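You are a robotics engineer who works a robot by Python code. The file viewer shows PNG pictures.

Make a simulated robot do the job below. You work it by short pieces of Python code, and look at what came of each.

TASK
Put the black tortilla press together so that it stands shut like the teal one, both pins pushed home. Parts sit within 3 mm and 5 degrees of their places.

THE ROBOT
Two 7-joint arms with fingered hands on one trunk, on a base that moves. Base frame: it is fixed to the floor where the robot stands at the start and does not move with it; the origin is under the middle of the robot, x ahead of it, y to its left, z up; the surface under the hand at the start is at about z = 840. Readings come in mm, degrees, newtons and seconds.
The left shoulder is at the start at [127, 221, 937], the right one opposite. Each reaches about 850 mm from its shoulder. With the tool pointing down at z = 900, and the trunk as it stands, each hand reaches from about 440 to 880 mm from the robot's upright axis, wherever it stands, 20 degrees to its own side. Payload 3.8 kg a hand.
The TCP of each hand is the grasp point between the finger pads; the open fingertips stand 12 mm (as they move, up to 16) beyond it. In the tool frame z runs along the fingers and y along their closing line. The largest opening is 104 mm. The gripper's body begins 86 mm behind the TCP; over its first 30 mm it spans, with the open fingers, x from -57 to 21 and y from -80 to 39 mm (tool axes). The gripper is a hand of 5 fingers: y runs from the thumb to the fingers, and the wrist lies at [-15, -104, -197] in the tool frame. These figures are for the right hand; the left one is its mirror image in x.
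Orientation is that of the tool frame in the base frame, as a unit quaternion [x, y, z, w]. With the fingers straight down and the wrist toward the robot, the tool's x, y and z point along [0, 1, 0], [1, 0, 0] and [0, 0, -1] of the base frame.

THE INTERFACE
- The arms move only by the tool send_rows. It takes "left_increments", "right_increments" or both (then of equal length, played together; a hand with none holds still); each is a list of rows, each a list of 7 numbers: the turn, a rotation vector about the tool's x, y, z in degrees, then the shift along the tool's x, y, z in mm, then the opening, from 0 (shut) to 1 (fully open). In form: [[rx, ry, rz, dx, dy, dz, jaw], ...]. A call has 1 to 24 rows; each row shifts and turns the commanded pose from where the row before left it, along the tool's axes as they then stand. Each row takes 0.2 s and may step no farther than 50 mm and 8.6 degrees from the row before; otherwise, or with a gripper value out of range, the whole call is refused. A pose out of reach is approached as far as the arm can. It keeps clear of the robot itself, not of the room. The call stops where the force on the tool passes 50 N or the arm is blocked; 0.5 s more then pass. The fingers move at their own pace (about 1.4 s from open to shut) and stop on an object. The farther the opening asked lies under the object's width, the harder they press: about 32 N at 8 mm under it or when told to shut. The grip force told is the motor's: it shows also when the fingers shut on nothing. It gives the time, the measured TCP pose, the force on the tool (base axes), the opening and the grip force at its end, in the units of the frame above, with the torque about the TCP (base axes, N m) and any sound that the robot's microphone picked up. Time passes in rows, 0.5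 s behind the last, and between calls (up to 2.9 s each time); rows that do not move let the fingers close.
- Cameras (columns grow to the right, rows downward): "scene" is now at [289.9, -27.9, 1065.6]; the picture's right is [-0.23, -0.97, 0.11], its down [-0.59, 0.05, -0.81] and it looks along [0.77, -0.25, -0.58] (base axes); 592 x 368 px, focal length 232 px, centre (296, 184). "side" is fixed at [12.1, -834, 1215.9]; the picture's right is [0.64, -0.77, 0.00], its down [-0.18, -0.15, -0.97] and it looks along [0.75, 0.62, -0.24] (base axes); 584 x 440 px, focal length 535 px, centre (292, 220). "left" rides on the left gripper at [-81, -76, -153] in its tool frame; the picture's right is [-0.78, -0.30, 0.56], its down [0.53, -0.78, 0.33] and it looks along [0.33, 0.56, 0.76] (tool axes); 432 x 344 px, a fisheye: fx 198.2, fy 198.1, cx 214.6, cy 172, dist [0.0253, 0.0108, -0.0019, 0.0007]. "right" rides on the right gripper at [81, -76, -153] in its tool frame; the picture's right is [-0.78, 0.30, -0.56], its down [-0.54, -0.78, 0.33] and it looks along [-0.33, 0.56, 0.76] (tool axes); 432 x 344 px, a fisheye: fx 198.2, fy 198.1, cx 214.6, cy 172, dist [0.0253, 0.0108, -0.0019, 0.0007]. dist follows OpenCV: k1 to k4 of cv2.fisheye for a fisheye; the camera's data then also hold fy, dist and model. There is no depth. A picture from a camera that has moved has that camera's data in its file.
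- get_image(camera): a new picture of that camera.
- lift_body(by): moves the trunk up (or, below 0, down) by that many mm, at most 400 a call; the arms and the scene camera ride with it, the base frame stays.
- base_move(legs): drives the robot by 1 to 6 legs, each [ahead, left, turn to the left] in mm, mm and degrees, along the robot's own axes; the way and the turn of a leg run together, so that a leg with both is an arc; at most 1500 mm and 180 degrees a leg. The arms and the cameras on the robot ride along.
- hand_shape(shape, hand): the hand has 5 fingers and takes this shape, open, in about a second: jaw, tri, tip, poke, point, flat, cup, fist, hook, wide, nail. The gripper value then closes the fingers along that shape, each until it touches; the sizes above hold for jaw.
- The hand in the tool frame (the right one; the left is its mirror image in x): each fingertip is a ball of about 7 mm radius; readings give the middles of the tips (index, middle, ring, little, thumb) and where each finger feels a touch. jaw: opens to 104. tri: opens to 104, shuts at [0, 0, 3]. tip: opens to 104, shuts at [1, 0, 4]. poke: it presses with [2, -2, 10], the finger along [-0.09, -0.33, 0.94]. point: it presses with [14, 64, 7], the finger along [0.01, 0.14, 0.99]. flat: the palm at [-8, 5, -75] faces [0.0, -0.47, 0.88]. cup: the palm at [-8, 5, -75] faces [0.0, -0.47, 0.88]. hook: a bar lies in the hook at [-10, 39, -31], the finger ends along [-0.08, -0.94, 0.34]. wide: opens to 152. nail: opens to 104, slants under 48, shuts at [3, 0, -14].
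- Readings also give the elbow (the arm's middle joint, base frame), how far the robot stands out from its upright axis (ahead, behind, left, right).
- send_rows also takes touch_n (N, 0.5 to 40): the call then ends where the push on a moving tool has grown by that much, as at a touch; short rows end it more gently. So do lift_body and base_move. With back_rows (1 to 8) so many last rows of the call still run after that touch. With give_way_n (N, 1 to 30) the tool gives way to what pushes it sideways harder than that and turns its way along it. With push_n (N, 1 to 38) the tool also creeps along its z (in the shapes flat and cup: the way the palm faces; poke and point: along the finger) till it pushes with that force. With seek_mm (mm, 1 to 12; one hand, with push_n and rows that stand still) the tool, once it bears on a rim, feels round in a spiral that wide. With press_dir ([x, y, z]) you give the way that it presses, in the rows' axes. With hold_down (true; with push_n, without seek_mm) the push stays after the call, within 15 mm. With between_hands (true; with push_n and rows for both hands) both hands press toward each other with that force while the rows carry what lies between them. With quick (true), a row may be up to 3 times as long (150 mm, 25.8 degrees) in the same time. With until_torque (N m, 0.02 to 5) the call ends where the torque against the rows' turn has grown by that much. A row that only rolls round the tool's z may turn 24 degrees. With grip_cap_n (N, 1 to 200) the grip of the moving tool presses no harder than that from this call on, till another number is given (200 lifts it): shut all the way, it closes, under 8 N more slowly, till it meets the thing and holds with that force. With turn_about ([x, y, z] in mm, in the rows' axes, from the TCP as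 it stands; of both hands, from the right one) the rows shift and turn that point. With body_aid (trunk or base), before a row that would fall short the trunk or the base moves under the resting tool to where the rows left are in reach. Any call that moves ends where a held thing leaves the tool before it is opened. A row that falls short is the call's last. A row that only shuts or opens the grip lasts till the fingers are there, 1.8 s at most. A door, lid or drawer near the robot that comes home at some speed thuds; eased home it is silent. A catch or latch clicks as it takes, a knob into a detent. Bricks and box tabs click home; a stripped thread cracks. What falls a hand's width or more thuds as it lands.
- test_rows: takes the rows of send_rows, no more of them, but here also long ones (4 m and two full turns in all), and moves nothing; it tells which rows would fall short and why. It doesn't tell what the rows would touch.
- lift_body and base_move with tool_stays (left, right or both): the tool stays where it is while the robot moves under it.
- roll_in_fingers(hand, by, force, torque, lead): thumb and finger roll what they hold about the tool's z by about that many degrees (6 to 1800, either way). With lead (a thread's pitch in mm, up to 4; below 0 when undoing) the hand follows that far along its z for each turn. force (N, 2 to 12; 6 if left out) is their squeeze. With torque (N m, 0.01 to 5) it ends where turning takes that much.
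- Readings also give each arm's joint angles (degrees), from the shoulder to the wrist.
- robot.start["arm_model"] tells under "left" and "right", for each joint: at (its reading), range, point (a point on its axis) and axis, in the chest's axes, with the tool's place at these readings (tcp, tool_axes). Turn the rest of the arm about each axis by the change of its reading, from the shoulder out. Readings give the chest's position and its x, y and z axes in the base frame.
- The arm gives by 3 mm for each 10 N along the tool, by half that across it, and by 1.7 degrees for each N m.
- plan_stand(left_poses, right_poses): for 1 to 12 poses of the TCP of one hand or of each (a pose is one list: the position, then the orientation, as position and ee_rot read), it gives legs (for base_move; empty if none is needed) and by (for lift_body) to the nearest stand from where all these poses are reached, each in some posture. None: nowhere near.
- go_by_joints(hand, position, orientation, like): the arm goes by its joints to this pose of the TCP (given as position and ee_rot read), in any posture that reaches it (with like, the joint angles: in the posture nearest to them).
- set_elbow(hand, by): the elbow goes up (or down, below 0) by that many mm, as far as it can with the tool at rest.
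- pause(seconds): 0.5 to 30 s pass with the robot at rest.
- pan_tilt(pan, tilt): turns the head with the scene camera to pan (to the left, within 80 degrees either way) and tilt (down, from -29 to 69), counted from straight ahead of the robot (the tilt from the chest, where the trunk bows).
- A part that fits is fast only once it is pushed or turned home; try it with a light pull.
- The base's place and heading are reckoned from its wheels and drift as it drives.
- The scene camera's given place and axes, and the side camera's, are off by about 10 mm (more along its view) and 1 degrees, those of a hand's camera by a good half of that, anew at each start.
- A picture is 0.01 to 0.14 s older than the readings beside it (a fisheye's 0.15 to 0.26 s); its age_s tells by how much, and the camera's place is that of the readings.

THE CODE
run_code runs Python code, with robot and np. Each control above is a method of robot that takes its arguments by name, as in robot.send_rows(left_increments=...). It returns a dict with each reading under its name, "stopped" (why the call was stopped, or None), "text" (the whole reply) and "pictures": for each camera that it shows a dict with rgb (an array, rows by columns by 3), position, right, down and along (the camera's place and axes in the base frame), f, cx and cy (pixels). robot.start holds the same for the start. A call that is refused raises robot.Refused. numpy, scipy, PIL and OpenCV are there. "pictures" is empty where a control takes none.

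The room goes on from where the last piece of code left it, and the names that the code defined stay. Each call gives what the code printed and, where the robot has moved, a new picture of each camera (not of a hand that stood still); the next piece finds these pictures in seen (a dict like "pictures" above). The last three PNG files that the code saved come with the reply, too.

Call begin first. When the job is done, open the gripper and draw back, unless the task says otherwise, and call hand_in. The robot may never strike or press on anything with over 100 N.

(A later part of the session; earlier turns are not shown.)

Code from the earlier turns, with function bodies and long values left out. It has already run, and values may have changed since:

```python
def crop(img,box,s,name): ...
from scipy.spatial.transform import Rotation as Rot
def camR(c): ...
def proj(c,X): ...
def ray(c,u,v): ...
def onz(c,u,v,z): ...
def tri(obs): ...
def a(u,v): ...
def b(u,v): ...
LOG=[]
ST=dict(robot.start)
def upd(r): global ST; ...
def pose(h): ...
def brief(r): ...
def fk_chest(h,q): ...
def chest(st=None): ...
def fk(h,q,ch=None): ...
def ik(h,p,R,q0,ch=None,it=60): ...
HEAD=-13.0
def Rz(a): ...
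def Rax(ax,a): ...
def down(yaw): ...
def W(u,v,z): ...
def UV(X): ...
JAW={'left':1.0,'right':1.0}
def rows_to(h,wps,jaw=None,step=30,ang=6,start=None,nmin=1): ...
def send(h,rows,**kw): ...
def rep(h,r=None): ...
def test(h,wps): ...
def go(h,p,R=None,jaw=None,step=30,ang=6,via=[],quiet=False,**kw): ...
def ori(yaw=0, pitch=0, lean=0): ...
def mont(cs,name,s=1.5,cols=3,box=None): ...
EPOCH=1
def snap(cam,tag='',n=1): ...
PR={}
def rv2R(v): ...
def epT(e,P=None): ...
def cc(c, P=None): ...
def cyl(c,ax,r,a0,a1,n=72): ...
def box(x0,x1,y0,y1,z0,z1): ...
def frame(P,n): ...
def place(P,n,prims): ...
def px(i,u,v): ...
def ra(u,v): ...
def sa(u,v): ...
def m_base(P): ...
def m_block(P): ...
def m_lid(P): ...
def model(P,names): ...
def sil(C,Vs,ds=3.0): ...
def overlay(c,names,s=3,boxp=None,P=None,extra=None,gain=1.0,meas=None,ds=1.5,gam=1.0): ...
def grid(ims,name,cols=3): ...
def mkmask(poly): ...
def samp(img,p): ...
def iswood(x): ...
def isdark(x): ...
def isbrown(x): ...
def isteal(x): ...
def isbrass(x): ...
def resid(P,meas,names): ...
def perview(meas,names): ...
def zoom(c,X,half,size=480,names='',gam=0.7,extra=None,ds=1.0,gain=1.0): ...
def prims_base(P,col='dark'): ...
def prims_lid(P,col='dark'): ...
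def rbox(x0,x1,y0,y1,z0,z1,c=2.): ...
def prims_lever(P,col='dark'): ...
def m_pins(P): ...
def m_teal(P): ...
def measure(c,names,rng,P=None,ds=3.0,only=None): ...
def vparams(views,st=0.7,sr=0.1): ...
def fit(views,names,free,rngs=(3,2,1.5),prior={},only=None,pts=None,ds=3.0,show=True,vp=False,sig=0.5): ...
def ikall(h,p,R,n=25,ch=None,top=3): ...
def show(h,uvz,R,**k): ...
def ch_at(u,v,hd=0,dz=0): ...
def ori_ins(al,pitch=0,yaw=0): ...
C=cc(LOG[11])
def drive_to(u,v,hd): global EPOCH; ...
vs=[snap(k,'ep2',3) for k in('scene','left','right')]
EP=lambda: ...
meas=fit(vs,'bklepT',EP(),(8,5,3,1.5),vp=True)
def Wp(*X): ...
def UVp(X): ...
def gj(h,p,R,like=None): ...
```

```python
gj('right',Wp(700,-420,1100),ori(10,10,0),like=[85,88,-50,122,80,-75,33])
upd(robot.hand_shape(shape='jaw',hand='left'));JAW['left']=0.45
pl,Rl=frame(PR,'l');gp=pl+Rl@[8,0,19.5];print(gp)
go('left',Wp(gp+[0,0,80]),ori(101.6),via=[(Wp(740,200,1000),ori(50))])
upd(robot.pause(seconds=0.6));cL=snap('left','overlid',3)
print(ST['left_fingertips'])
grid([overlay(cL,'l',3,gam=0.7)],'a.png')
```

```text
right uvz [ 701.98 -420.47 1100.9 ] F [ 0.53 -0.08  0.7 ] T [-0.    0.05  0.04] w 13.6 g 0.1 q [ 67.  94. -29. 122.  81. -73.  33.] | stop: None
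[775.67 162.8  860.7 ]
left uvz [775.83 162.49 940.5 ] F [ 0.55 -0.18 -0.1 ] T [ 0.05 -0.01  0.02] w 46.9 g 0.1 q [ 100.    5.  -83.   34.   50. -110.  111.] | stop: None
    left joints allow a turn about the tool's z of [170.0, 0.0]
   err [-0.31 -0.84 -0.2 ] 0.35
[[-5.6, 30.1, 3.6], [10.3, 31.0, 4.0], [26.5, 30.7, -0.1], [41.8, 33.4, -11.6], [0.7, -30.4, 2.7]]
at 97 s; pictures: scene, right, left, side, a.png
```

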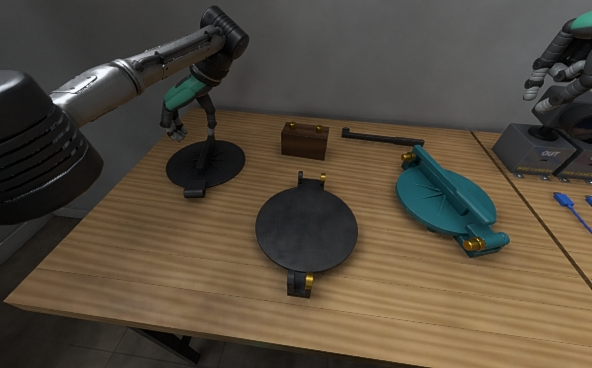

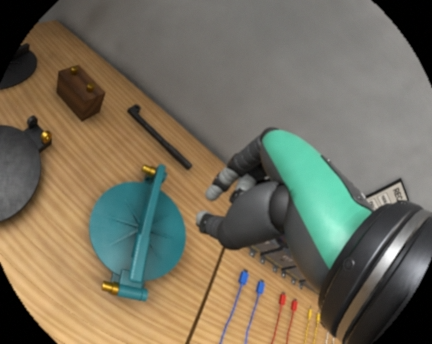

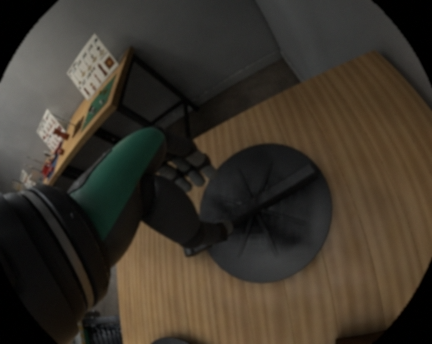

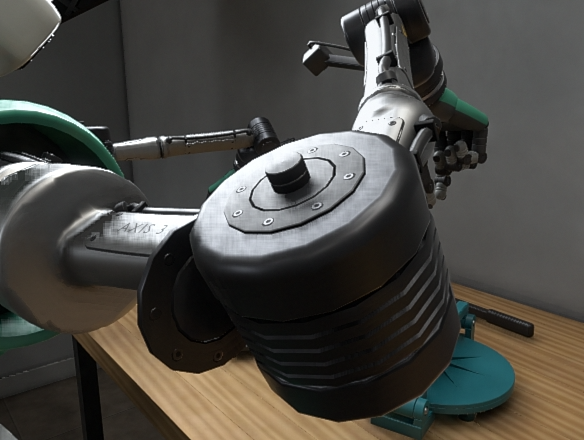

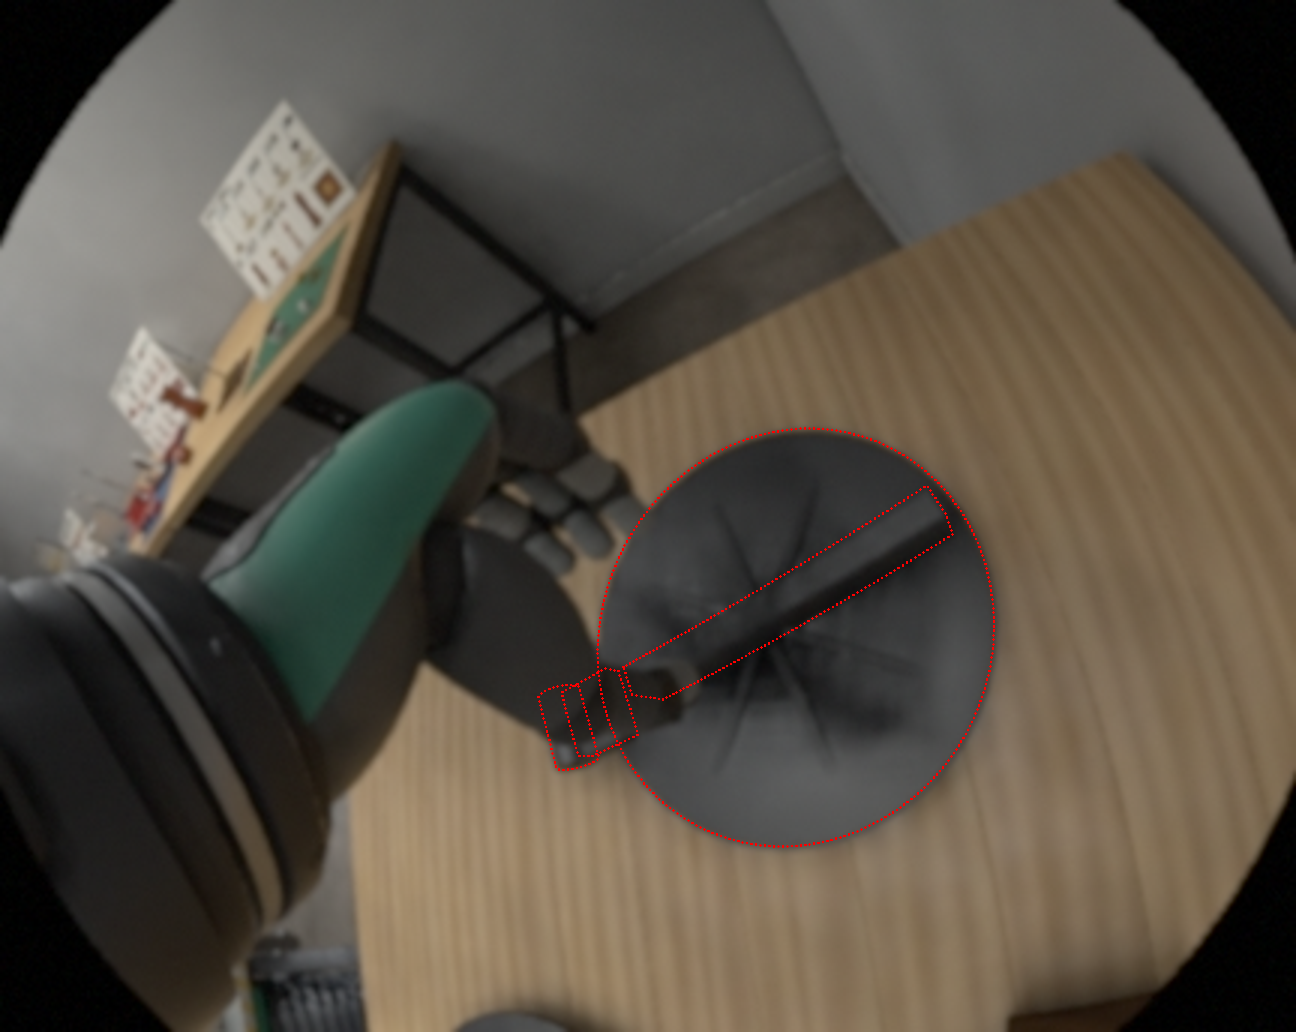

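```python
go('left',Wp(gp+[0,0,25]),ori(101.6),jaw=0.36)
r=go('left',Wp(gp+[0,0,-1]),ori(101.6),step=8,touch_n=5)
r=send('left',[[0,0,0,0,0,0,0.0]]);rep('left',r);print(r['left_fingertips']);print(r['text'])
```

```text
left uvz [775.89 164.45 884.5 ] F [ 0.67  0.67 -0.1 ] T [-0.01  0.04 -0.02] w 34.4 g 0.1 q [  95.    4.  -84.   32.   48. -105.  114.] | stop: None
    left joints allow a turn about the tool's z of [170.0, 0.0]
   err [-0.25  1.12 -1.2 ] 0.27
left uvz [775.92 162.1  865.  ] F [0.91 0.52 1.2 ] T [ 0.01  0.01 -0.02] w 35.7 g 0.2 q [  94.    4.  -87.   32.   50. -103.  115.] | stop: stopped in row 4 (left hand): the force on the tool changed by as much as was asked; the commanded pose now lies on the row's line, as far along as the tool got
    left_touch [[-9.1, 26.7, 11.6], None, None, None, None]
    left joints allow a turn about the tool's z of [170.0, 0.0]
    stopped in row 4 (left hand) the force on the tool changed by as much as was asked; the commanded pose now lies on the row's line, as far along as the tool got
   err [-0.22 -1.23  5.3 ] 0.46
left uvz [775.76 163.7  866.4 ] F [-1.1   2.11  5.2 ] T [ 0.04  0.13 -0.14] w 8.8 g 32.3 q [  94.    5.  -86.   33.   51. -103.  115.] | stop: None
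    left_mean force [-0.1, 1.84, 3.83]
    left_touch [[-6.9, 9.1, 6.3], [11.4, 7.9, 3.3], [28.3, 8.5, 1.7], [43.2, 8.1, -7.1], [-0.5, -8.0, 2.8]]
    right_mean force [-0.07, 0.05, 0.26]
    left joints allow a turn about the tool's z of [170.0, 0.0]
[[-6.2, 12.0, 3.8], [12.0, 12.6, 3.9], [27.9, 12.8, 1.0], [42.4, 9.0, -11.8], [0.3, -12.5, 3.2]]
t: 101.1
left_position: [792.7, -15.0, 866.4]
left_ee_rot: [0.013, 1.0, 0.001, 0.002]
left_contact_force: [-0.6, 2.3, 5.2]
left_mean force: [-0.1, 1.84, 3.83]
left_torque: [0.07, 0.12, -0.14]
left_width: 8.8
left_gripper_force: 32.3
left_shape: jaw
left_fingertips: [[-6.2, 12.0, 3.8], [12.0, 12.6, 3.9], [27.9, 12.8, 1.0], [42.4, 9.0, -11.8], [0.3, -12.5, 3.2]]
left_touch: [[-6.9, 9.1, 6.3], [11.4, 7.9, 3.3], [28.3, 8.5, 1.7], [43.2, 8.1, -7.1], [-0.5, -8.0, 2.8]]
left_joint angles: [93.9, 4.6, -86.3, 33.2, 50.6, -103.4, 115.1]
left_elbow: [475.2, 17.5, 1089.2]
right_position: [588.4, -565.7, 1099.7]
right_ee_rot: [0.723, 0.685, 0.06, 0.064]
right_contact_force: [0.0, 0.1, 0.3]
right_mean force: [-0.07, 0.05, 0.26]
right_torque: [-0.03, 0.02, 0.0]
right_width: 13.6
right_gripper_force: 0.0
right_shape: tip
right_fingertips: [[1.1, 13.0, 3.8], [-9.0, -3.0, -47.0], [-25.0, -6.9, -54.9], [-37.1, -7.6, -61.9], [-0.2, -14.2, 3.2]]
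right_joint angles: [67.3, 93.6, -28.8, 121.7, 81.6, -73.2, 33.3]
right_elbow: [182.9, -707.8, 1139.5]
left joints allow a turn about the tool's z of: [170.0, 0.0]
trunk travel left (down, up): [-198.0, 259.0]
robot x, y, heading: [120.4, -191.5, -0.9]
stands out: [702.0, 387.0, 349.0, 580.0]
chest position: [138.8, -192.2, 1123.7]
chest axes: [[0.9845, -0.016, -0.1748], [0.0162, 0.9999, -0.0001], [0.1748, -0.0028, 0.9846]]
head pan, tilt: [-5.1, 35.1]
at 101 s; pictures: scene, left, side
```

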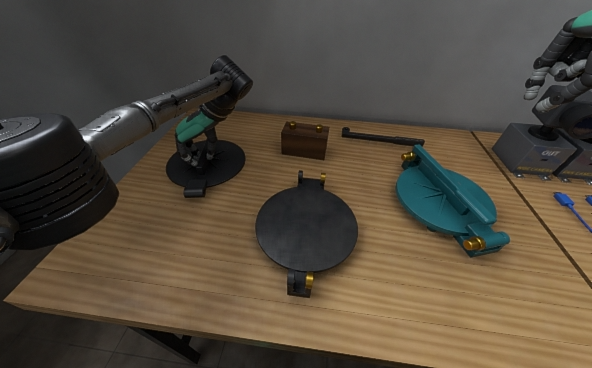

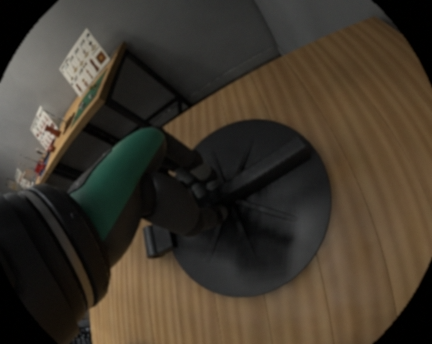

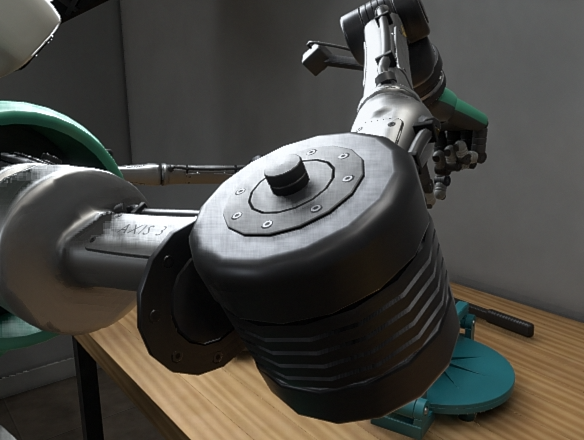

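```python
cg=snap('left','lid gripped',3)
r=send('left',[[0,0,0,0,0,-3,0]]*6+[[0,0,0,0,0,0,0]]*4);rep('left',r)
ch_=snap('left','lid lifted',3)
grid([overlay(cg,'l',2,gam=0.7),overlay(ch_,'',2,gam=0.7)],'a.png')
```

```text
left uvz [778.41 162.88 876.7 ] F [ -0.12   0.07 -18.  ] T [-0.03  0.09  0.06] w 4.6 g 31.5 q [  95.    5.  -86.   34.   51. -105.  115.] | stop: None
    left_mean force [-0.16, -0.06, -18.57]
    left_touch [[-10.8, 9.0, 4.0], [11.7, 6.1, 3.7], [26.9, 6.1, 0.5], None, [-2.5, -7.4, 2.7]]
    right_mean force [0.02, -0.31, -0.05]
    left joints allow a turn about the tool's z of [170.0, 0.0]
at 103 s; pictures: scene, left, side, a.png
```

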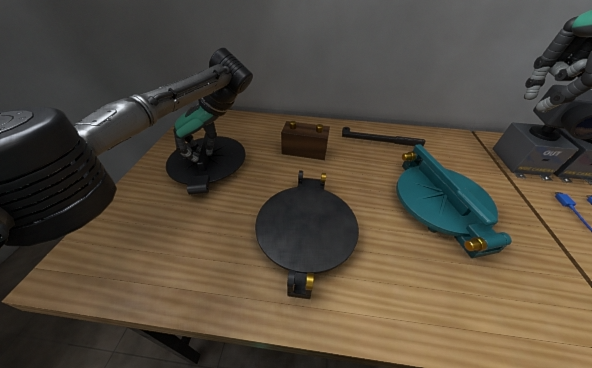

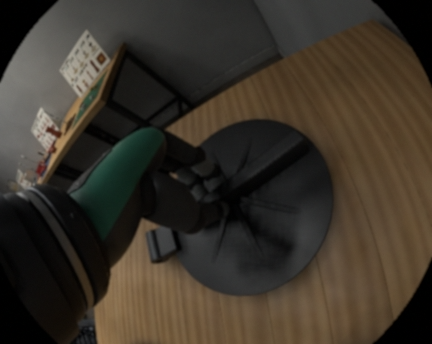

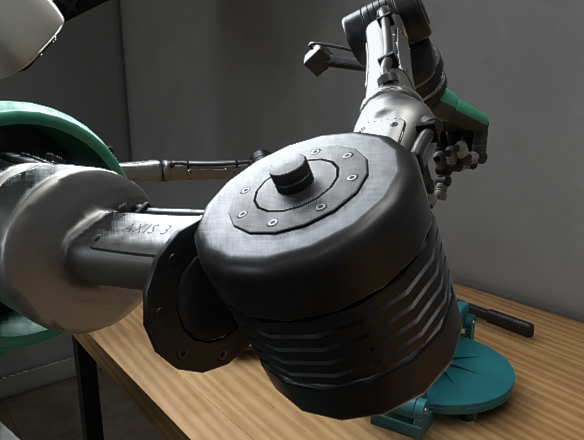

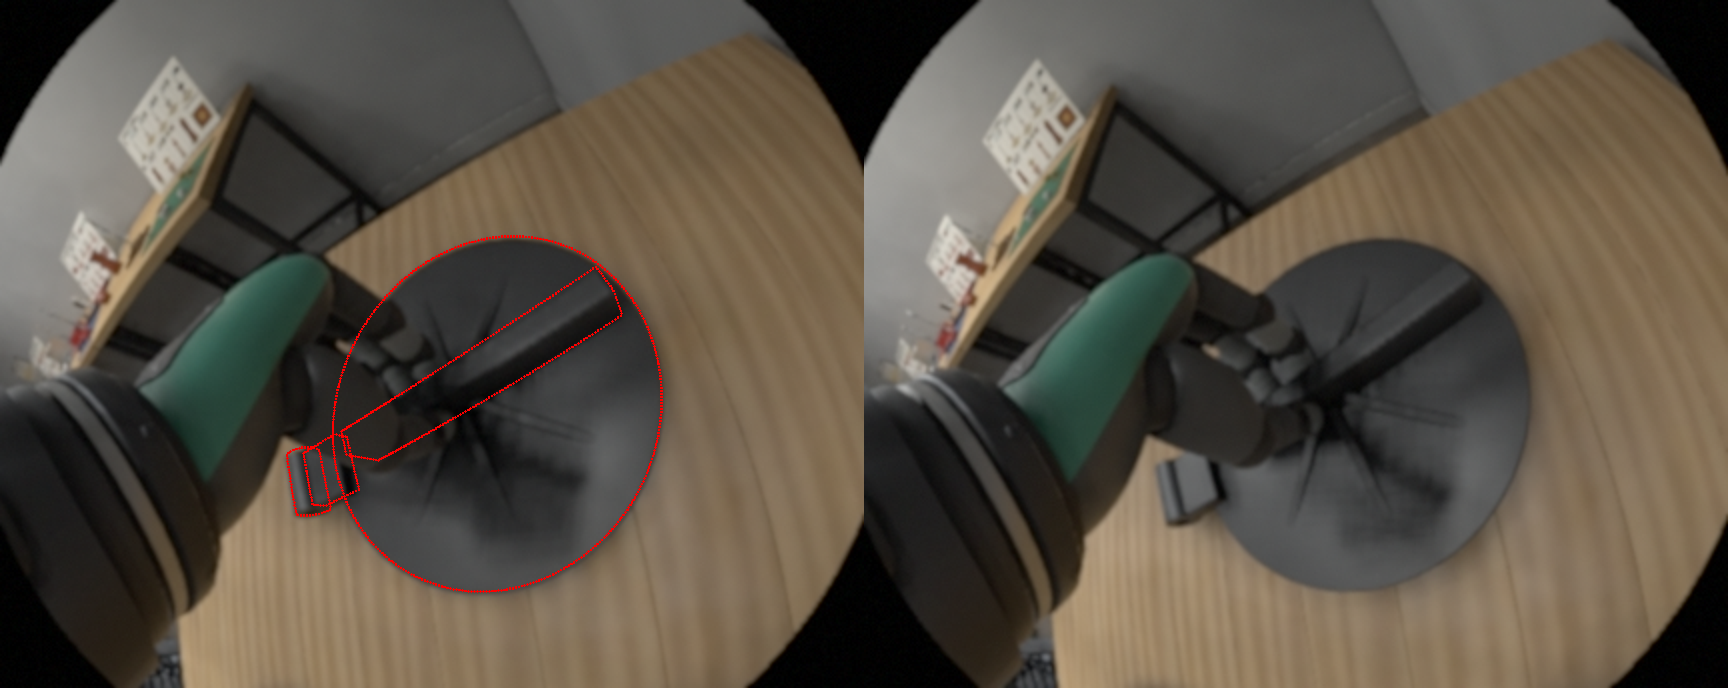

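```python
PR['l_r']=0.;PR['r1']=55.
LP=['l_u','l_v','l_z','l_a','l_p','l_r']
def tool_from_cam(c):
    h=c['cam'];Rct=CT[h][1];R=Rot.from_matrix(camR(c).T).as_matrix()@Rct.T;return c['position']-R@CT[h][0],R
CT={}
for h in('left','right'):
    ps=[];Rs=[]
    for c in LOG:
        if c['cam']==h and c['tag'] not in('tri','nail','jaw',''):
            p=np.array(c['st'][h+'_position']);R=Rot.from_quat(c['st'][h+'_ee_rot']).as_matrix();ps.append(R.T@(c['position']-p));Rs.append(R.T@camR(c).T)
    CT[h]=(np.mean(ps,0),Rot.from_matrix(Rs).mean().as_matrix());print(h,CT[h][0],np.std(ps,0))
def toolT(c):
    # tool pose in table frame from corrected camera
    h=c['cam'];C=cc(c);Rc=camR(C).T;R0=Rc@rv2R([PR[h+'_rx'],PR[h+'_ry'],PR[h+'_rz']]).T
    p0=C['position']-R0@np.array([PR[h+'_tx'],PR[h+'_ty'],PR[h+'_tz']]);R=R0@CT[h][1].T
    return p0-R@CT[h][0],R
def inhand(c,n):
    p,R=toolT(c);pl,Rl=frame(PR,n);return R.T@(pl-p),R.T@Rl
def lidcheck(tag,cams=('left','scene')):
    vs=[snap(k,tag,2) for k in cams]
    fit(vs,'l',LP,(5,3,2,1.2),ds=2.)
    p,R=inhand(vs[0],'l');print('in hand',p,np.degrees(Rot.from_matrix(R@np.diag([1,-1,-1.])).as_rotvec()));return vs
PR['l_z']=8.
vs=lidcheck('lid')
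r=upd(robot.pause(seconds=5));rep('left',r)
vs2=lidcheck('lid')
grid([overlay(vs2[0],'l',2,gam=0.7),zoom(vs2[1],frame(PR,'l')[0],150,688,'l')],'a.png')
```

```text
left [ -81.46  -77.98 -152.61] [1.07 0.84 0.83]
right [  81.61  -75.95 -152.33] [1.08 1.   0.86]
n 256 mad 0.136
l_u=787.20(0.08)  l_v=162.92(0.09)  l_z=8.82(0.13)  l_a=191.60(0.53)  l_p=-0.85(0.15)  l_r=1.35(0.13)
in hand [-11.55  -1.77  27.06] [ 1.25  0.74 -0.17]
left uvz [778.41 162.88 876.2 ] F [ -0.46  -1.13 -19.2 ] T [-0.    0.05  0.  ] w 4.6 g 32.2 q [  95.    5.  -86.   34.   51. -105.  115.] | stop: None
    left_mean force [-0.03, -0.06, -18.69]
    left_touch [[-10.8, 8.6, 3.2], [11.0, 7.1, 3.6], [26.7, 6.0, 0.3], None, [-2.7, -8.5, 3.0]]
    right_mean force [0.03, 0.11, -0.03]
n 262 mad 0.114
l_u=789.08(0.07)  l_v=163.62(0.09)  l_z=7.42(0.12)  l_a=194.86(0.22)  l_p=-1.00(0.13)  l_r=1.25(0.13)
in hand [-11.63  -1.78  27.22] [ 1.13  0.91 -3.39]
at 108 s; pictures: scene, side, a.png
```

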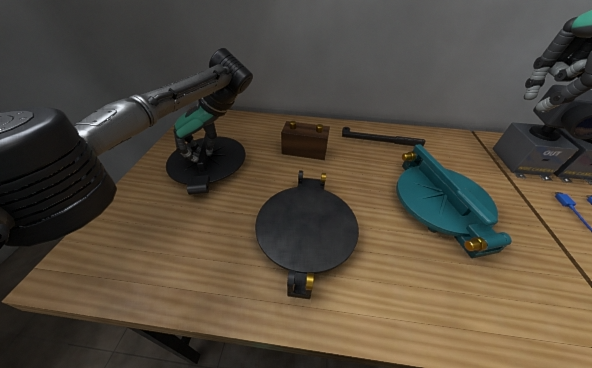

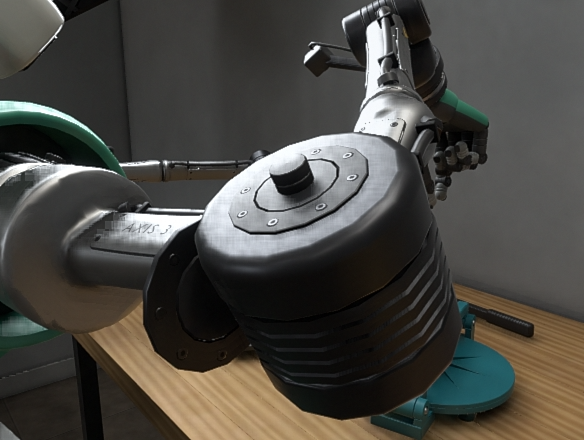

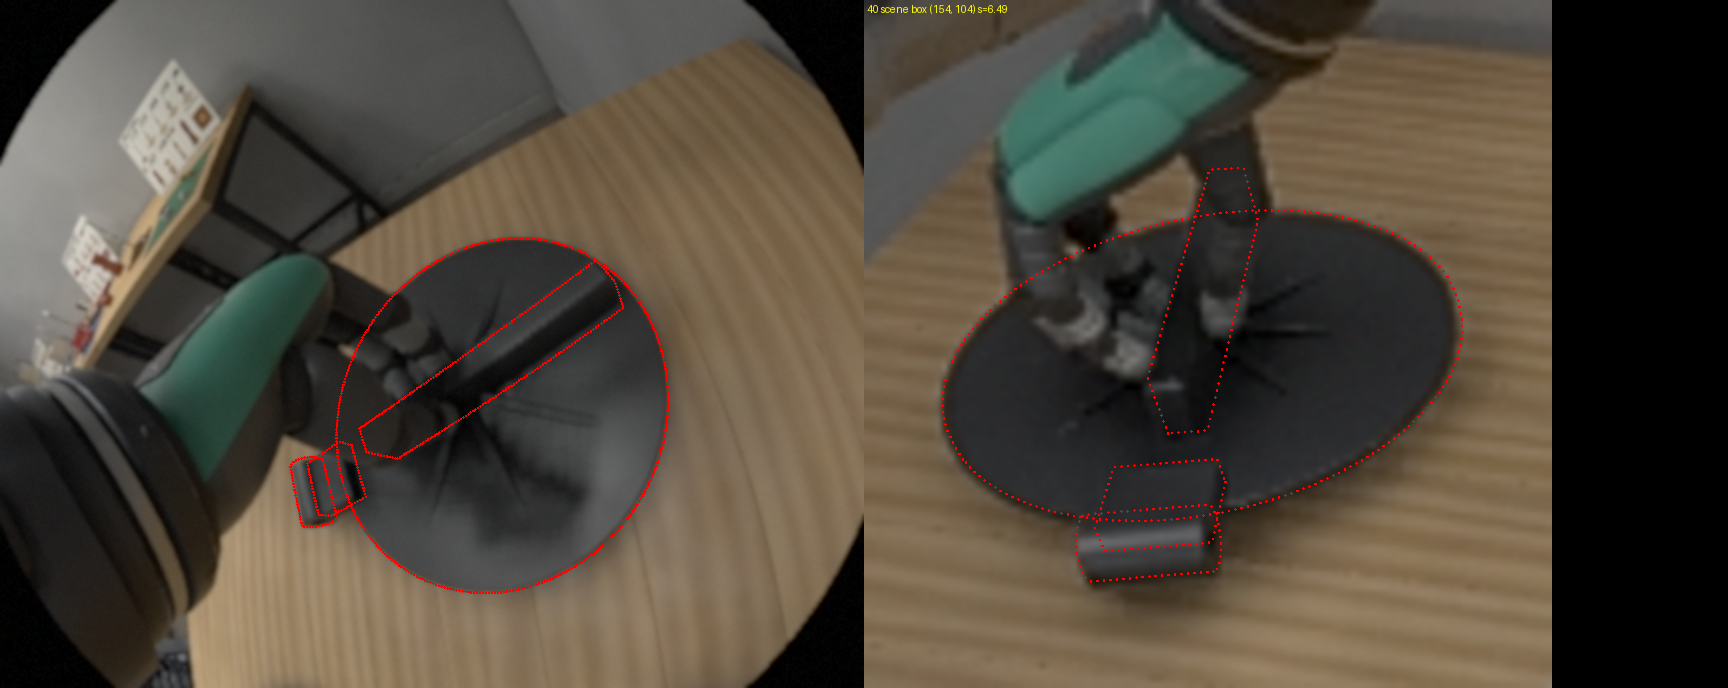

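```python
print(np.abs(vs[0]['rgbf']-vs2[0]['rgbf'])[110:300,140:340].mean())
wps=[(Wp(745,160,888),ori(75)),(Wp(690,150,888),ori(10))]
print(test('left',wps+[(Wp(640,130,888),ori(-86))]).split('\n')[0])
r=go('left',*wps[1],via=wps[:1],step=8,ang=4)
PR.update(l_u=700.,l_v=140.,l_a=103.,l_z=20.)
def setfromhand(n,c,ih):
    p,R=toolT(c);po=p+R@ih[0];Ro=R@ih[1];a,b,g=Rot.from_matrix(Ro).as_euler('ZYX',degrees=True)
    PR.update({n+'_u':po[0],n+'_v':po[1],n+'_z':po[2]-PR['zt'],n+'_a':a,n+'_p':b,n+'_r':g})
IH=(np.array([-11.6,-1.8,27.2]),rv2R([1.13,0.91,-3.39])@np.diag([1,-1,-1.]))
MASKJ=mkmask([(232,200),(222,165),(170,124),(140,124),(100,150),(55,195),(-5,190),(-5,350),(100,350),(112,270),(142,222),(190,232),(228,226)])
def lidcheck(tag,cams=('left','scene'),names='l'):
    global IH
    vs=[snap(k,tag,2) for k in cams];vs[0]['mask']=MASKJ
    setfromhand('l',vs[0],IH)
    fit(vs,names,LP,(4,3,2,1.5,1.2),ds=1.5,vp=True)
    IH=p,R=inhand(vs[0],'l');print('in hand',p,np.degrees(Rot.from_matrix(R@np.diag([1,-1,-1.])).as_rotvec()));return vs
vs=lidcheck('lid')
```

```text
3.649228
every row is in reach
left uvz [688.5  150.02 894.  ] F [ -0.02   0.1  -18.5 ] T [0.1 0.  0. ] w 4.5 g 31.3 q [ 93.  56. -86. 107.  56. -66.  55.] | stop: None
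    left_touch [[-11.3, 8.7, 4.3], [10.5, 7.9, 2.9], [28.0, 5.9, -0.4], None, [-2.3, -8.2, 3.0]]
    left joints allow a turn about the tool's z of [150.0, -150.0]
   err [-1.98 -0.5   6.  ] 0.44
n 452 mad 0.124
l_u=687.61(0.65)  l_v=137.65(0.66)  l_z=25.36(0.63)  l_a=103.43(0.15)  l_p=-2.03(0.12)  l_r=1.08(0.14)
in hand [-11.09  -1.81  28.38] [ 1.46  1.95 -3.5 ]
at 114 s; pictures: scene, left, side
```

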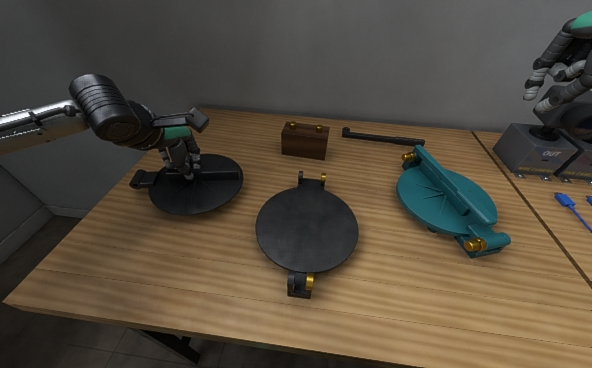

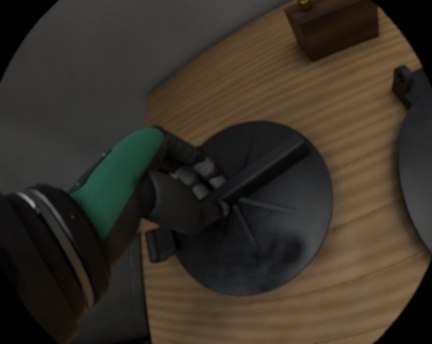

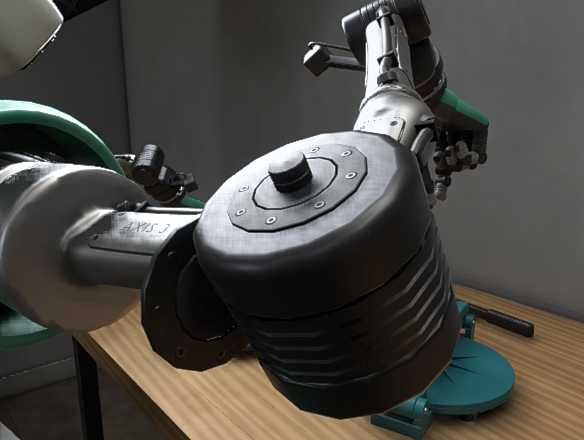

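```python
r=go('left',Wp(635,130,886),ori(-92.6),step=8,ang=4)
vs=lidcheck('lid')
grid([overlay(vs[0],'l',2,gam=0.7),zoom(vs[1],frame(PR,'l')[0],150,688,'l')],'a.png')
```

```text
left uvz [635.49 130.7  887.5 ] F [  0.53  -0.08 -18.5 ] T [-0.03 -0.04  0.02] w 4.5 g 31.8 q [ 88.  50. -78.  81. 118. -82. -76.] | stop: None
    left_touch [[-11.2, 9.5, 3.9], [10.8, 7.1, 4.5], [27.3, 5.7, 0.1], None, [-1.6, -8.1, 3.6]]
    left joints allow a turn about the tool's z of [110.0, -230.0]
   err [0.   0.18 1.5 ] 0.27
n 392 mad 0.122
l_u=622.53(0.63)  l_v=129.22(0.64)  l_z=16.63(0.61)  l_a=1.27(0.17)  l_p=-2.93(0.13)  l_r=1.59(0.14)
in hand [-10.64  -1.28  29.35] [ 1.65  3.01 -3.77]
at 120 s; pictures: scene, left, side, a.png
```

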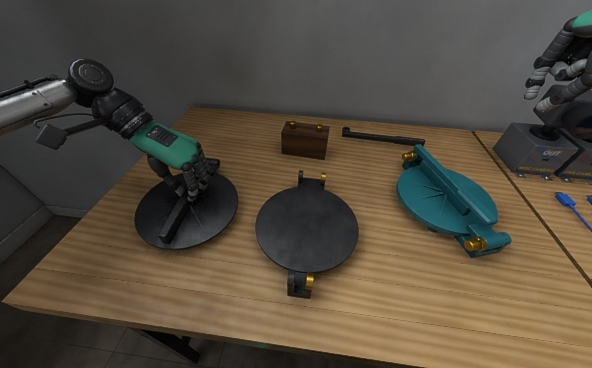

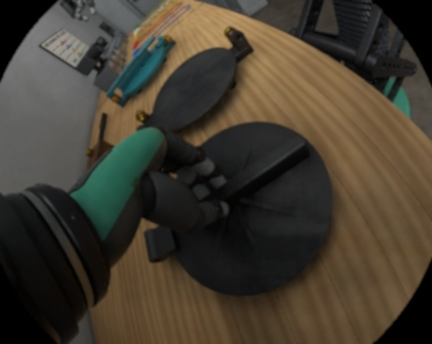

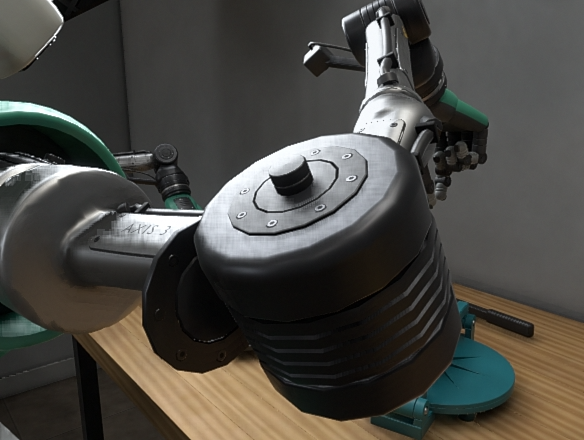

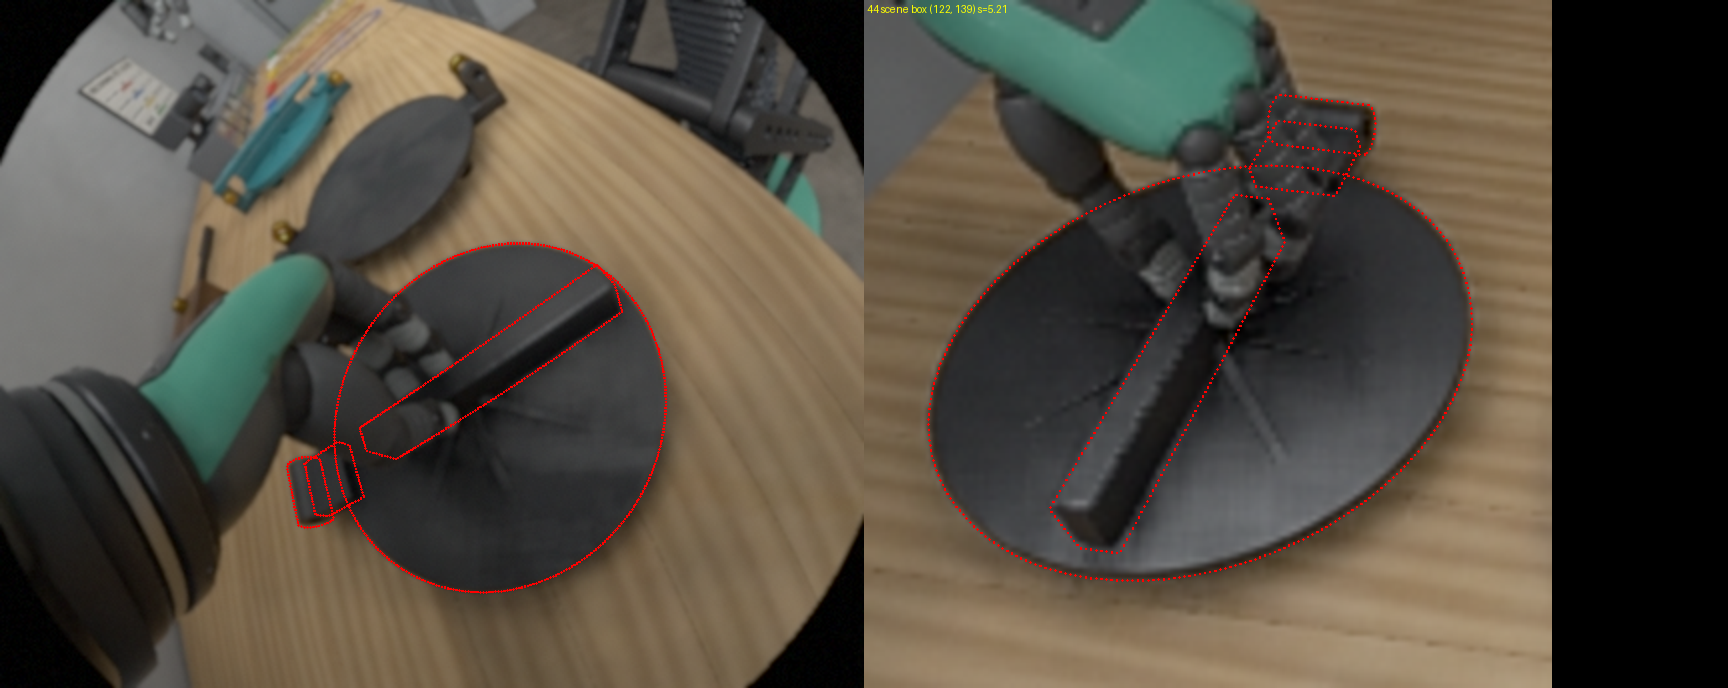

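```python
def mf(h): return UV(ST[h+'_mean force'])
def lower_until(h,Fz_target,maxd,step=2.0,first=0,jaw=None):
    d=0
    while d<maxd:
        s=first if (first and d==0) else step;d+=s
        R=pose(h)[1];n=max(1,int(np.ceil(s/3)));j=JAW[h] if jaw is None else jaw
        r=send(h,[[0,0,0,*map(float,R.T@[0,0,-s/n]),j]]*n+[[0,0,0,0,0,0,j]]*3)
        print(d,UVp(pose(h)[0]),mf(h),UV(ST[h+'_torque']),r['stopped'])
        if mf(h)[2]>Fz_target or r['stopped']:break
    return r
r=lower_until('left',-2,30,3,12)
r=send('left',[[0,0,0,0,0,0,0.3]]);rep('left',r)
r=send('left',[[0,0,0,0,0,-10,0.3]]*3);rep('left',r)
vs=[snap(k,'lid down',2) for k in('left','scene')];vs[0]['mask']=MASKJ
PR.update(l_z=0.,l_p=0.,l_r=0.)
fit(vs,'lb',['l_u','l_v','l_a','l_z'],(4,3,2,1.5,1.2),ds=1.5,vp=True);
```

```text
12 [633.65 130.28 873.7 ] [  0.02   0.16 -18.34] [-0.04 -0.1   0.04] None
15 [634.45 130.36 871.3 ] [ -0.05  -0.   -17.7 ] [-0.07  0.04  0.02] None
18 [634.73 130.94 870.8 ] [  0.48   0.29 -15.74] [-0.08  0.02 -0.02] None
21 [634.75 130.84 870.3 ] [ 0.51  0.8  -8.44] [-0.05 -0.    0.03] None
24 [634.34 128.59 870.5 ] [ 1.85  0.8  -0.5 ] [-0.05 -0.   -0.01] None
left uvz [633.83 131.65 868.7 ] F [0.37 0.19 0.4 ] T [-0.    0.01 -0.03] w 31.6 g 0.1 q [ 86.  49. -78.  80. 117. -81. -78.] | stop: None
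    left_mean force [0.33, 0.39, -1.94]
    right_mean force [-0.11, 0.04, 0.02]
    left joints allow a turn about the tool's z of [110.0, -230.0]
left uvz [634.23 131.24 894.  ] F [ 0.21 -0.46  0.3 ] T [-0.02  0.01  0.01] w 31.6 g 0.0 q [ 88.  50. -77.  81. 117. -83. -76.] | stop: None
    left joints allow a turn about the tool's z of [100.0, -230.0]
n 841 mad 0.144
l_u=619.17(0.25)  l_v=129.22(0.21)  l_a=0.97(0.13)  l_z=1.95(0.26)
at 130 s; pictures: scene, left, side
```

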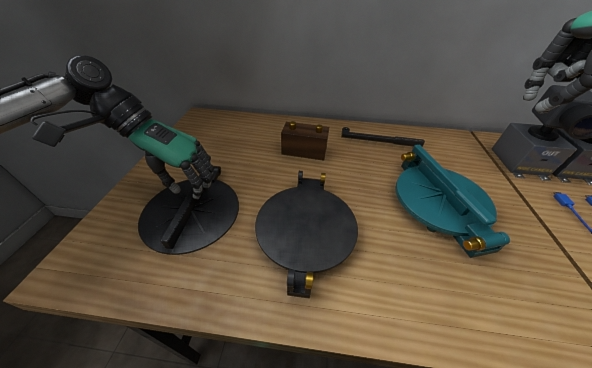

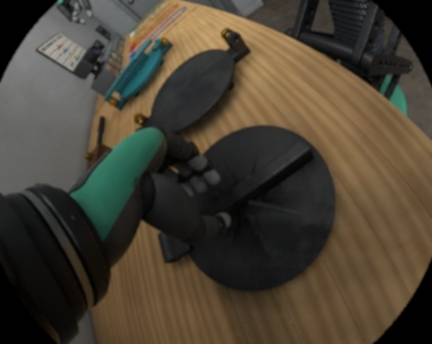

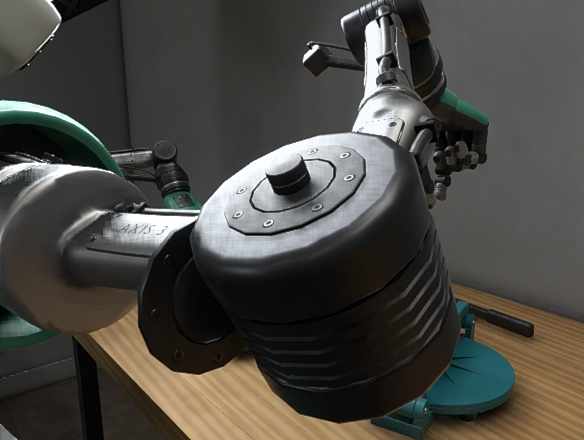

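```python
for k,dv in(('l_t',1.5),('zk',1.7),('rh',1.5)):PR[k]+=dv
PR['l_z']-=1.7
print(test('right',[(Wp(800,-240,1000),ori(0,0,0)),(Wp(800,-235,910),ori(0,0,0))]).split('\n')[0])
go('right',Wp(800,-235,915),ori(0,0,0),via=[(Wp(800,-240,1000),ori(0,0,0))])
pl,Rl=frame(PR,'l');gp=pl+Rl@[1,0,0];gp[2]=865
go('left',Wp(gp+[0,0,18]),ori(PR['l_a']-90-2),jaw=0.28)
r=go('left',Wp(gp+[0,0,-3]),ori(PR['l_a']-90-2),step=5,touch_n=4)
```

```text
every row is in reach
right uvz [ 801.81 -234.54  916.3 ] F [ 0.19 -0.37  0.5 ] T [ 0.01  0.01 -0.02] w 13.6 g 0.1 q [ 70.  43. -52. 100.  40. -87.  54.] | stop: None
    right joints allow a turn about the tool's z of [120.0, -130.0]
   err [ 1.29 -0.08  1.3 ] 0.27
left uvz [621.63 130.27 882.1 ] F [ 0.17  0.14 -1.1 ] T [-0.01  0.01 -0.03] w 27.7 g 0.1 q [ 86.  53. -77.  86. 117. -80. -74.] | stop: None
    left joints allow a turn about the tool's z of [110.0, -220.0]
   err [ 0.97  0.52 -0.9 ] 0.02
left uvz [619.73 128.71 865.8 ] F [-0.25  0.66  1.5 ] T [0.03 0.02 0.01] w 29.7 g 0.0 q [ 85.  52. -77.  85. 116. -79. -75.] | stop: stopped in row 5 (left hand): the force on the tool changed by as much as was asked; the commanded pose now lies on the row's line, as far along as the tool got
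    left_touch [None, None, None, None, [-3.7, -25.7, 12.6]]
    left joints allow a turn about the tool's z of [110.0, -220.0]
    stopped in row 5 (left hand) the force on the tool changed by as much as was asked; the commanded pose now lies on the row's line, as far along as the tool got
   err [-0.92 -1.05  3.8 ] 0.02
at 136 s; pictures: scene, right, left, side
```

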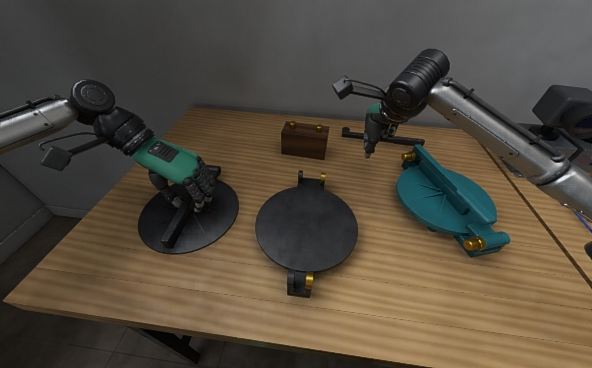

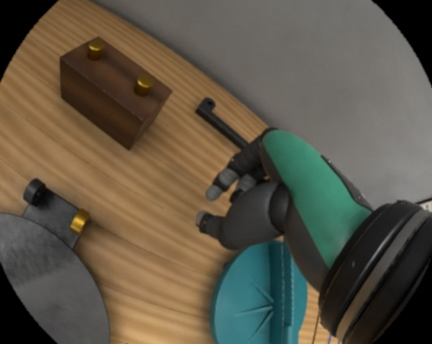

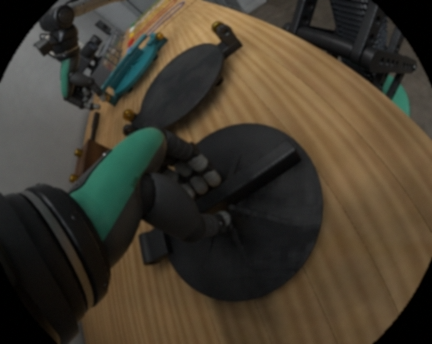

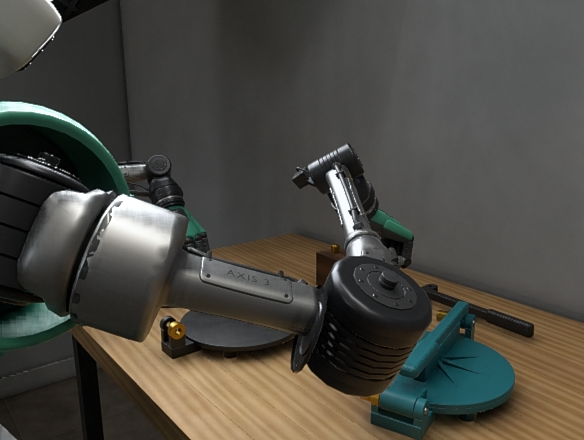

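```python
print('elbow',UV(ST['right_elbow']))
cR=snap('right','farfork',4)
r=send('left',[[0,0,0,0,0,0,0.0]]);rep('left',r)
r=send('left',[[0,0,0,0,0,-3,0]]*7+[[0,0,0,0,0,0,0]]*3);rep('left',r)
IH=(np.array([-1.,0,26]),rv2R([0,0,-2])@np.diag([1,-1,-1.]))
vs=lidcheck('lid')
grid([overlay(vs[0],'l',2,gam=0.7),zoom(vs[1],frame(PR,'l')[0],150,688,'l')],'a.png')
```

```text
elbow [ 506.02 -499.88 1017.3 ]
left uvz [620.42 127.94 865.5 ] F [-0.5  -2.27  3.8 ] T [-0.04 -0.04 -0.04] w 13.0 g 5.4 q [ 85.  52. -77.  85. 116. -79. -75.] | stop: None
    left_mean force [0.02, 0.23, 2.7]
    left_touch [None, [8.8, 7.2, 11.3], [27.3, 3.5, -0.1], None, [-0.8, -11.4, 2.7]]
    right_mean force [0.09, 0.1, -0.08]
    left joints allow a turn about the tool's z of [110.0, -220.0]
left uvz [621.13 129.75 885.9 ] F [  0.04   0.73 -18.5 ] T [-0.1   0.04  0.01] w 5.5 g 32.2 q [ 86.  53. -76.  86. 116. -81. -73.] | stop: None
    left_mean force [0.07, -0.04, -18.43]
    left_touch [[-7.5, 6.5, 4.0], [11.3, 4.1, 3.7], [25.8, 2.7, 0.5], None, [-1.2, -9.7, 2.4]]
    right_mean force [0.06, 0.13, -0.19]
    left joints allow a turn about the tool's z of [110.0, -220.0]
n 339 mad 0.092
l_u=615.18(0.64)  l_v=129.21(0.64)  l_z=16.11(0.61)  l_a=1.66(0.87)  l_p=7.23(0.13)  l_r=0.42(0.17)
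in hand [-4.04 -3.06 28.57] [ 0.27 -7.06 -2.83]
at 140 s; pictures: scene, left, side, a.png
```

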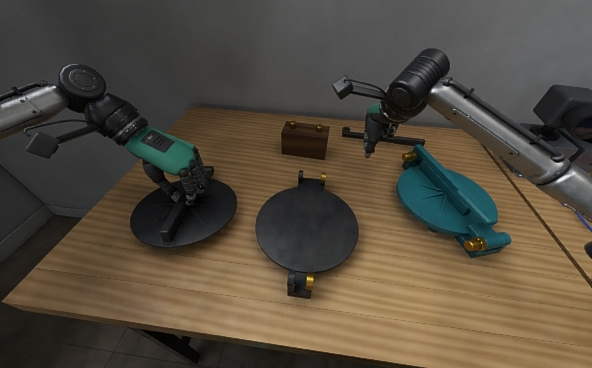

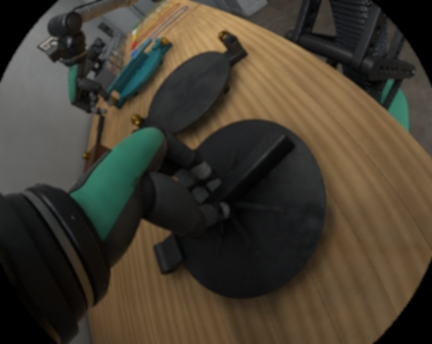

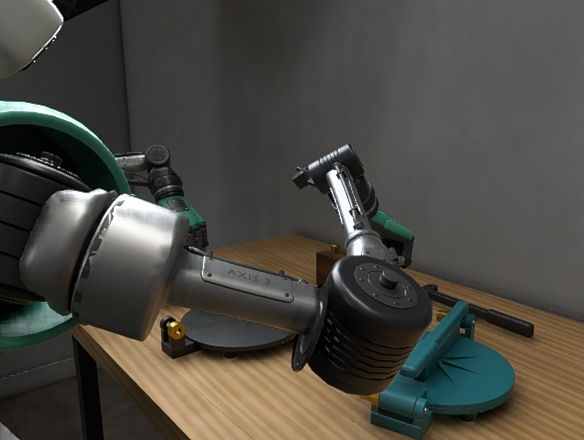

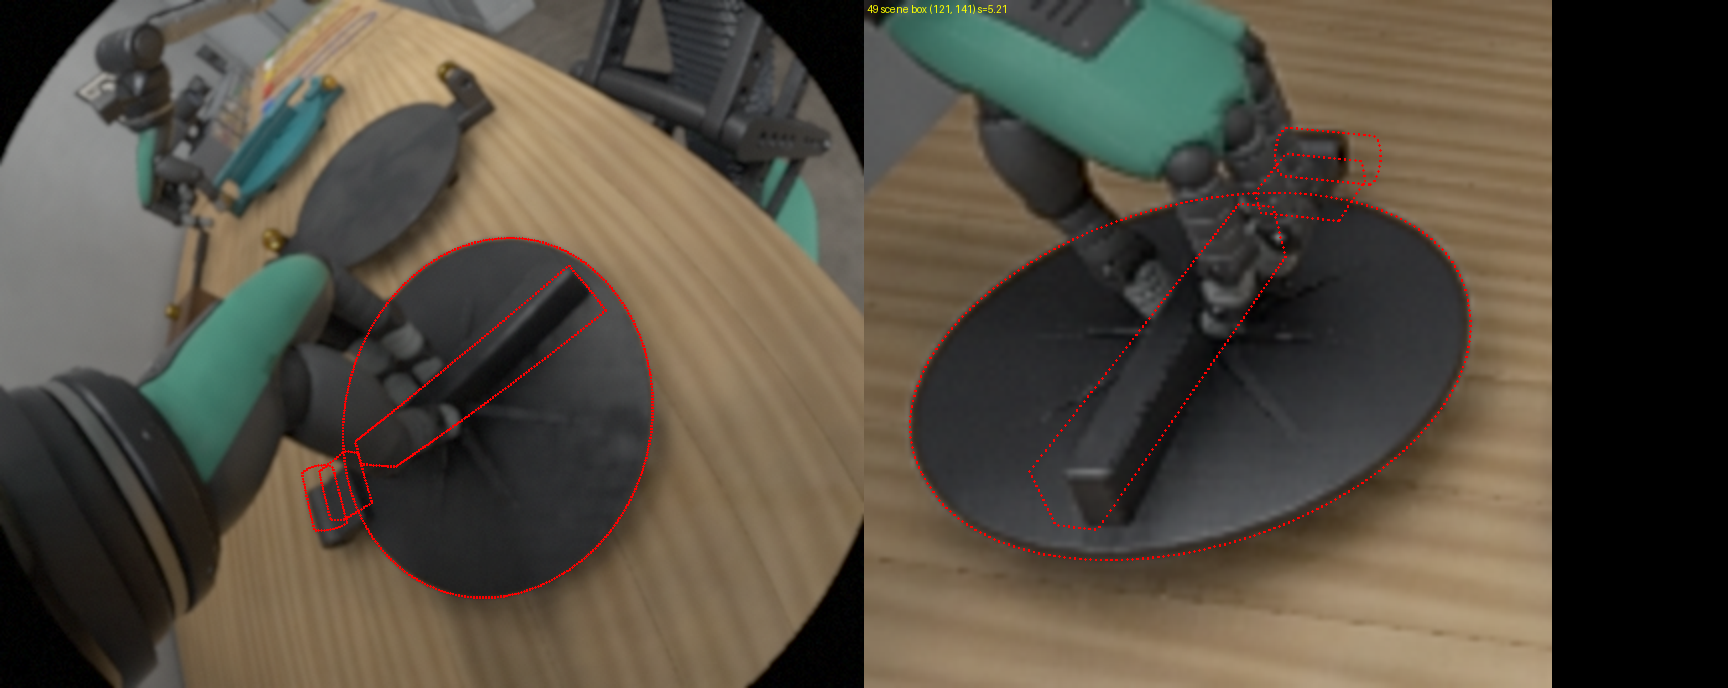

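```python
r=lower_until('left',-2,30,3,9)
r=send('left',[[0,0,0,0,0,0,0.28]]*3);rep('left',r)
r=send('left',[[0,0,0,0,0,-10,0.28]]*2);rep('left',r)
vs=[snap(k,'lid down',2) for k in('left','scene')];vs[0]['mask']=MASKJ
PR.update(l_z=0.,l_p=0.,l_r=0.,l_a=6.)
fit(vs,'lb',['l_u','l_v','l_a','l_z'],(5,4,3,2,1.5,1.2),ds=1.5,vp=True);
grid([overlay(vs[0],'l',2,gam=0.7),zoom(vs[1],frame(PR,'l')[0],150,688,'l')],'a.png')
```

```text
9 [618.87 128.51 878.9 ] [ -0.43  -0.13 -17.13] [-0.08 -0.12 -0.01] None
12 [618.41 128.71 875.1 ] [ -0.6    0.12 -16.9 ] [-0.08 -0.1  -0.04] None
15 [620.64 128.41 870.4 ] [ -0.33  -0.04 -16.87] [-0.05 -0.07 -0.02] None
18 [619.31 127.48 869.7 ] [  0.54  -0.44 -13.64] [-0.1  -0.1  -0.02] None
21 [619.31 127.48 869.3 ] [ 0.79 -0.83 -6.67] [-0.1  -0.11 -0.01] None
24 [619.41 127.92 869.9 ] [ 1.7   0.19 -0.09] [-0.09 -0.07 -0.05] None
left uvz [620.47 127.75 870.6 ] F [ 1.01  0.95 -0.1 ] T [-0.01  0.03 -0.01] w 28.7 g 0.1 q [ 84.  52. -75.  86. 115. -80. -74.] | stop: None
    left_mean force [-0.01, 0.22, -1.8]
    right_mean force [-0.05, 0.08, -0.13]
    left joints allow a turn about the tool's z of [110.0, -220.0]
left uvz [619.75 127.28 883.6 ] F [ 0.11  0.85 -0.3 ] T [ 0.01  0.04 -0.02] w 28.7 g 0.1 q [ 85.  52. -75.  86. 116. -81. -73.] | stop: None
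    left joints allow a turn about the tool's z of [110.0, -220.0]
n 868 mad 0.12
l_u=617.37(0.24)  l_v=130.06(0.20)  l_a=9.05(0.11)  l_z=0.15(0.26)
at 151 s; pictures: scene, left, side, a.png
```

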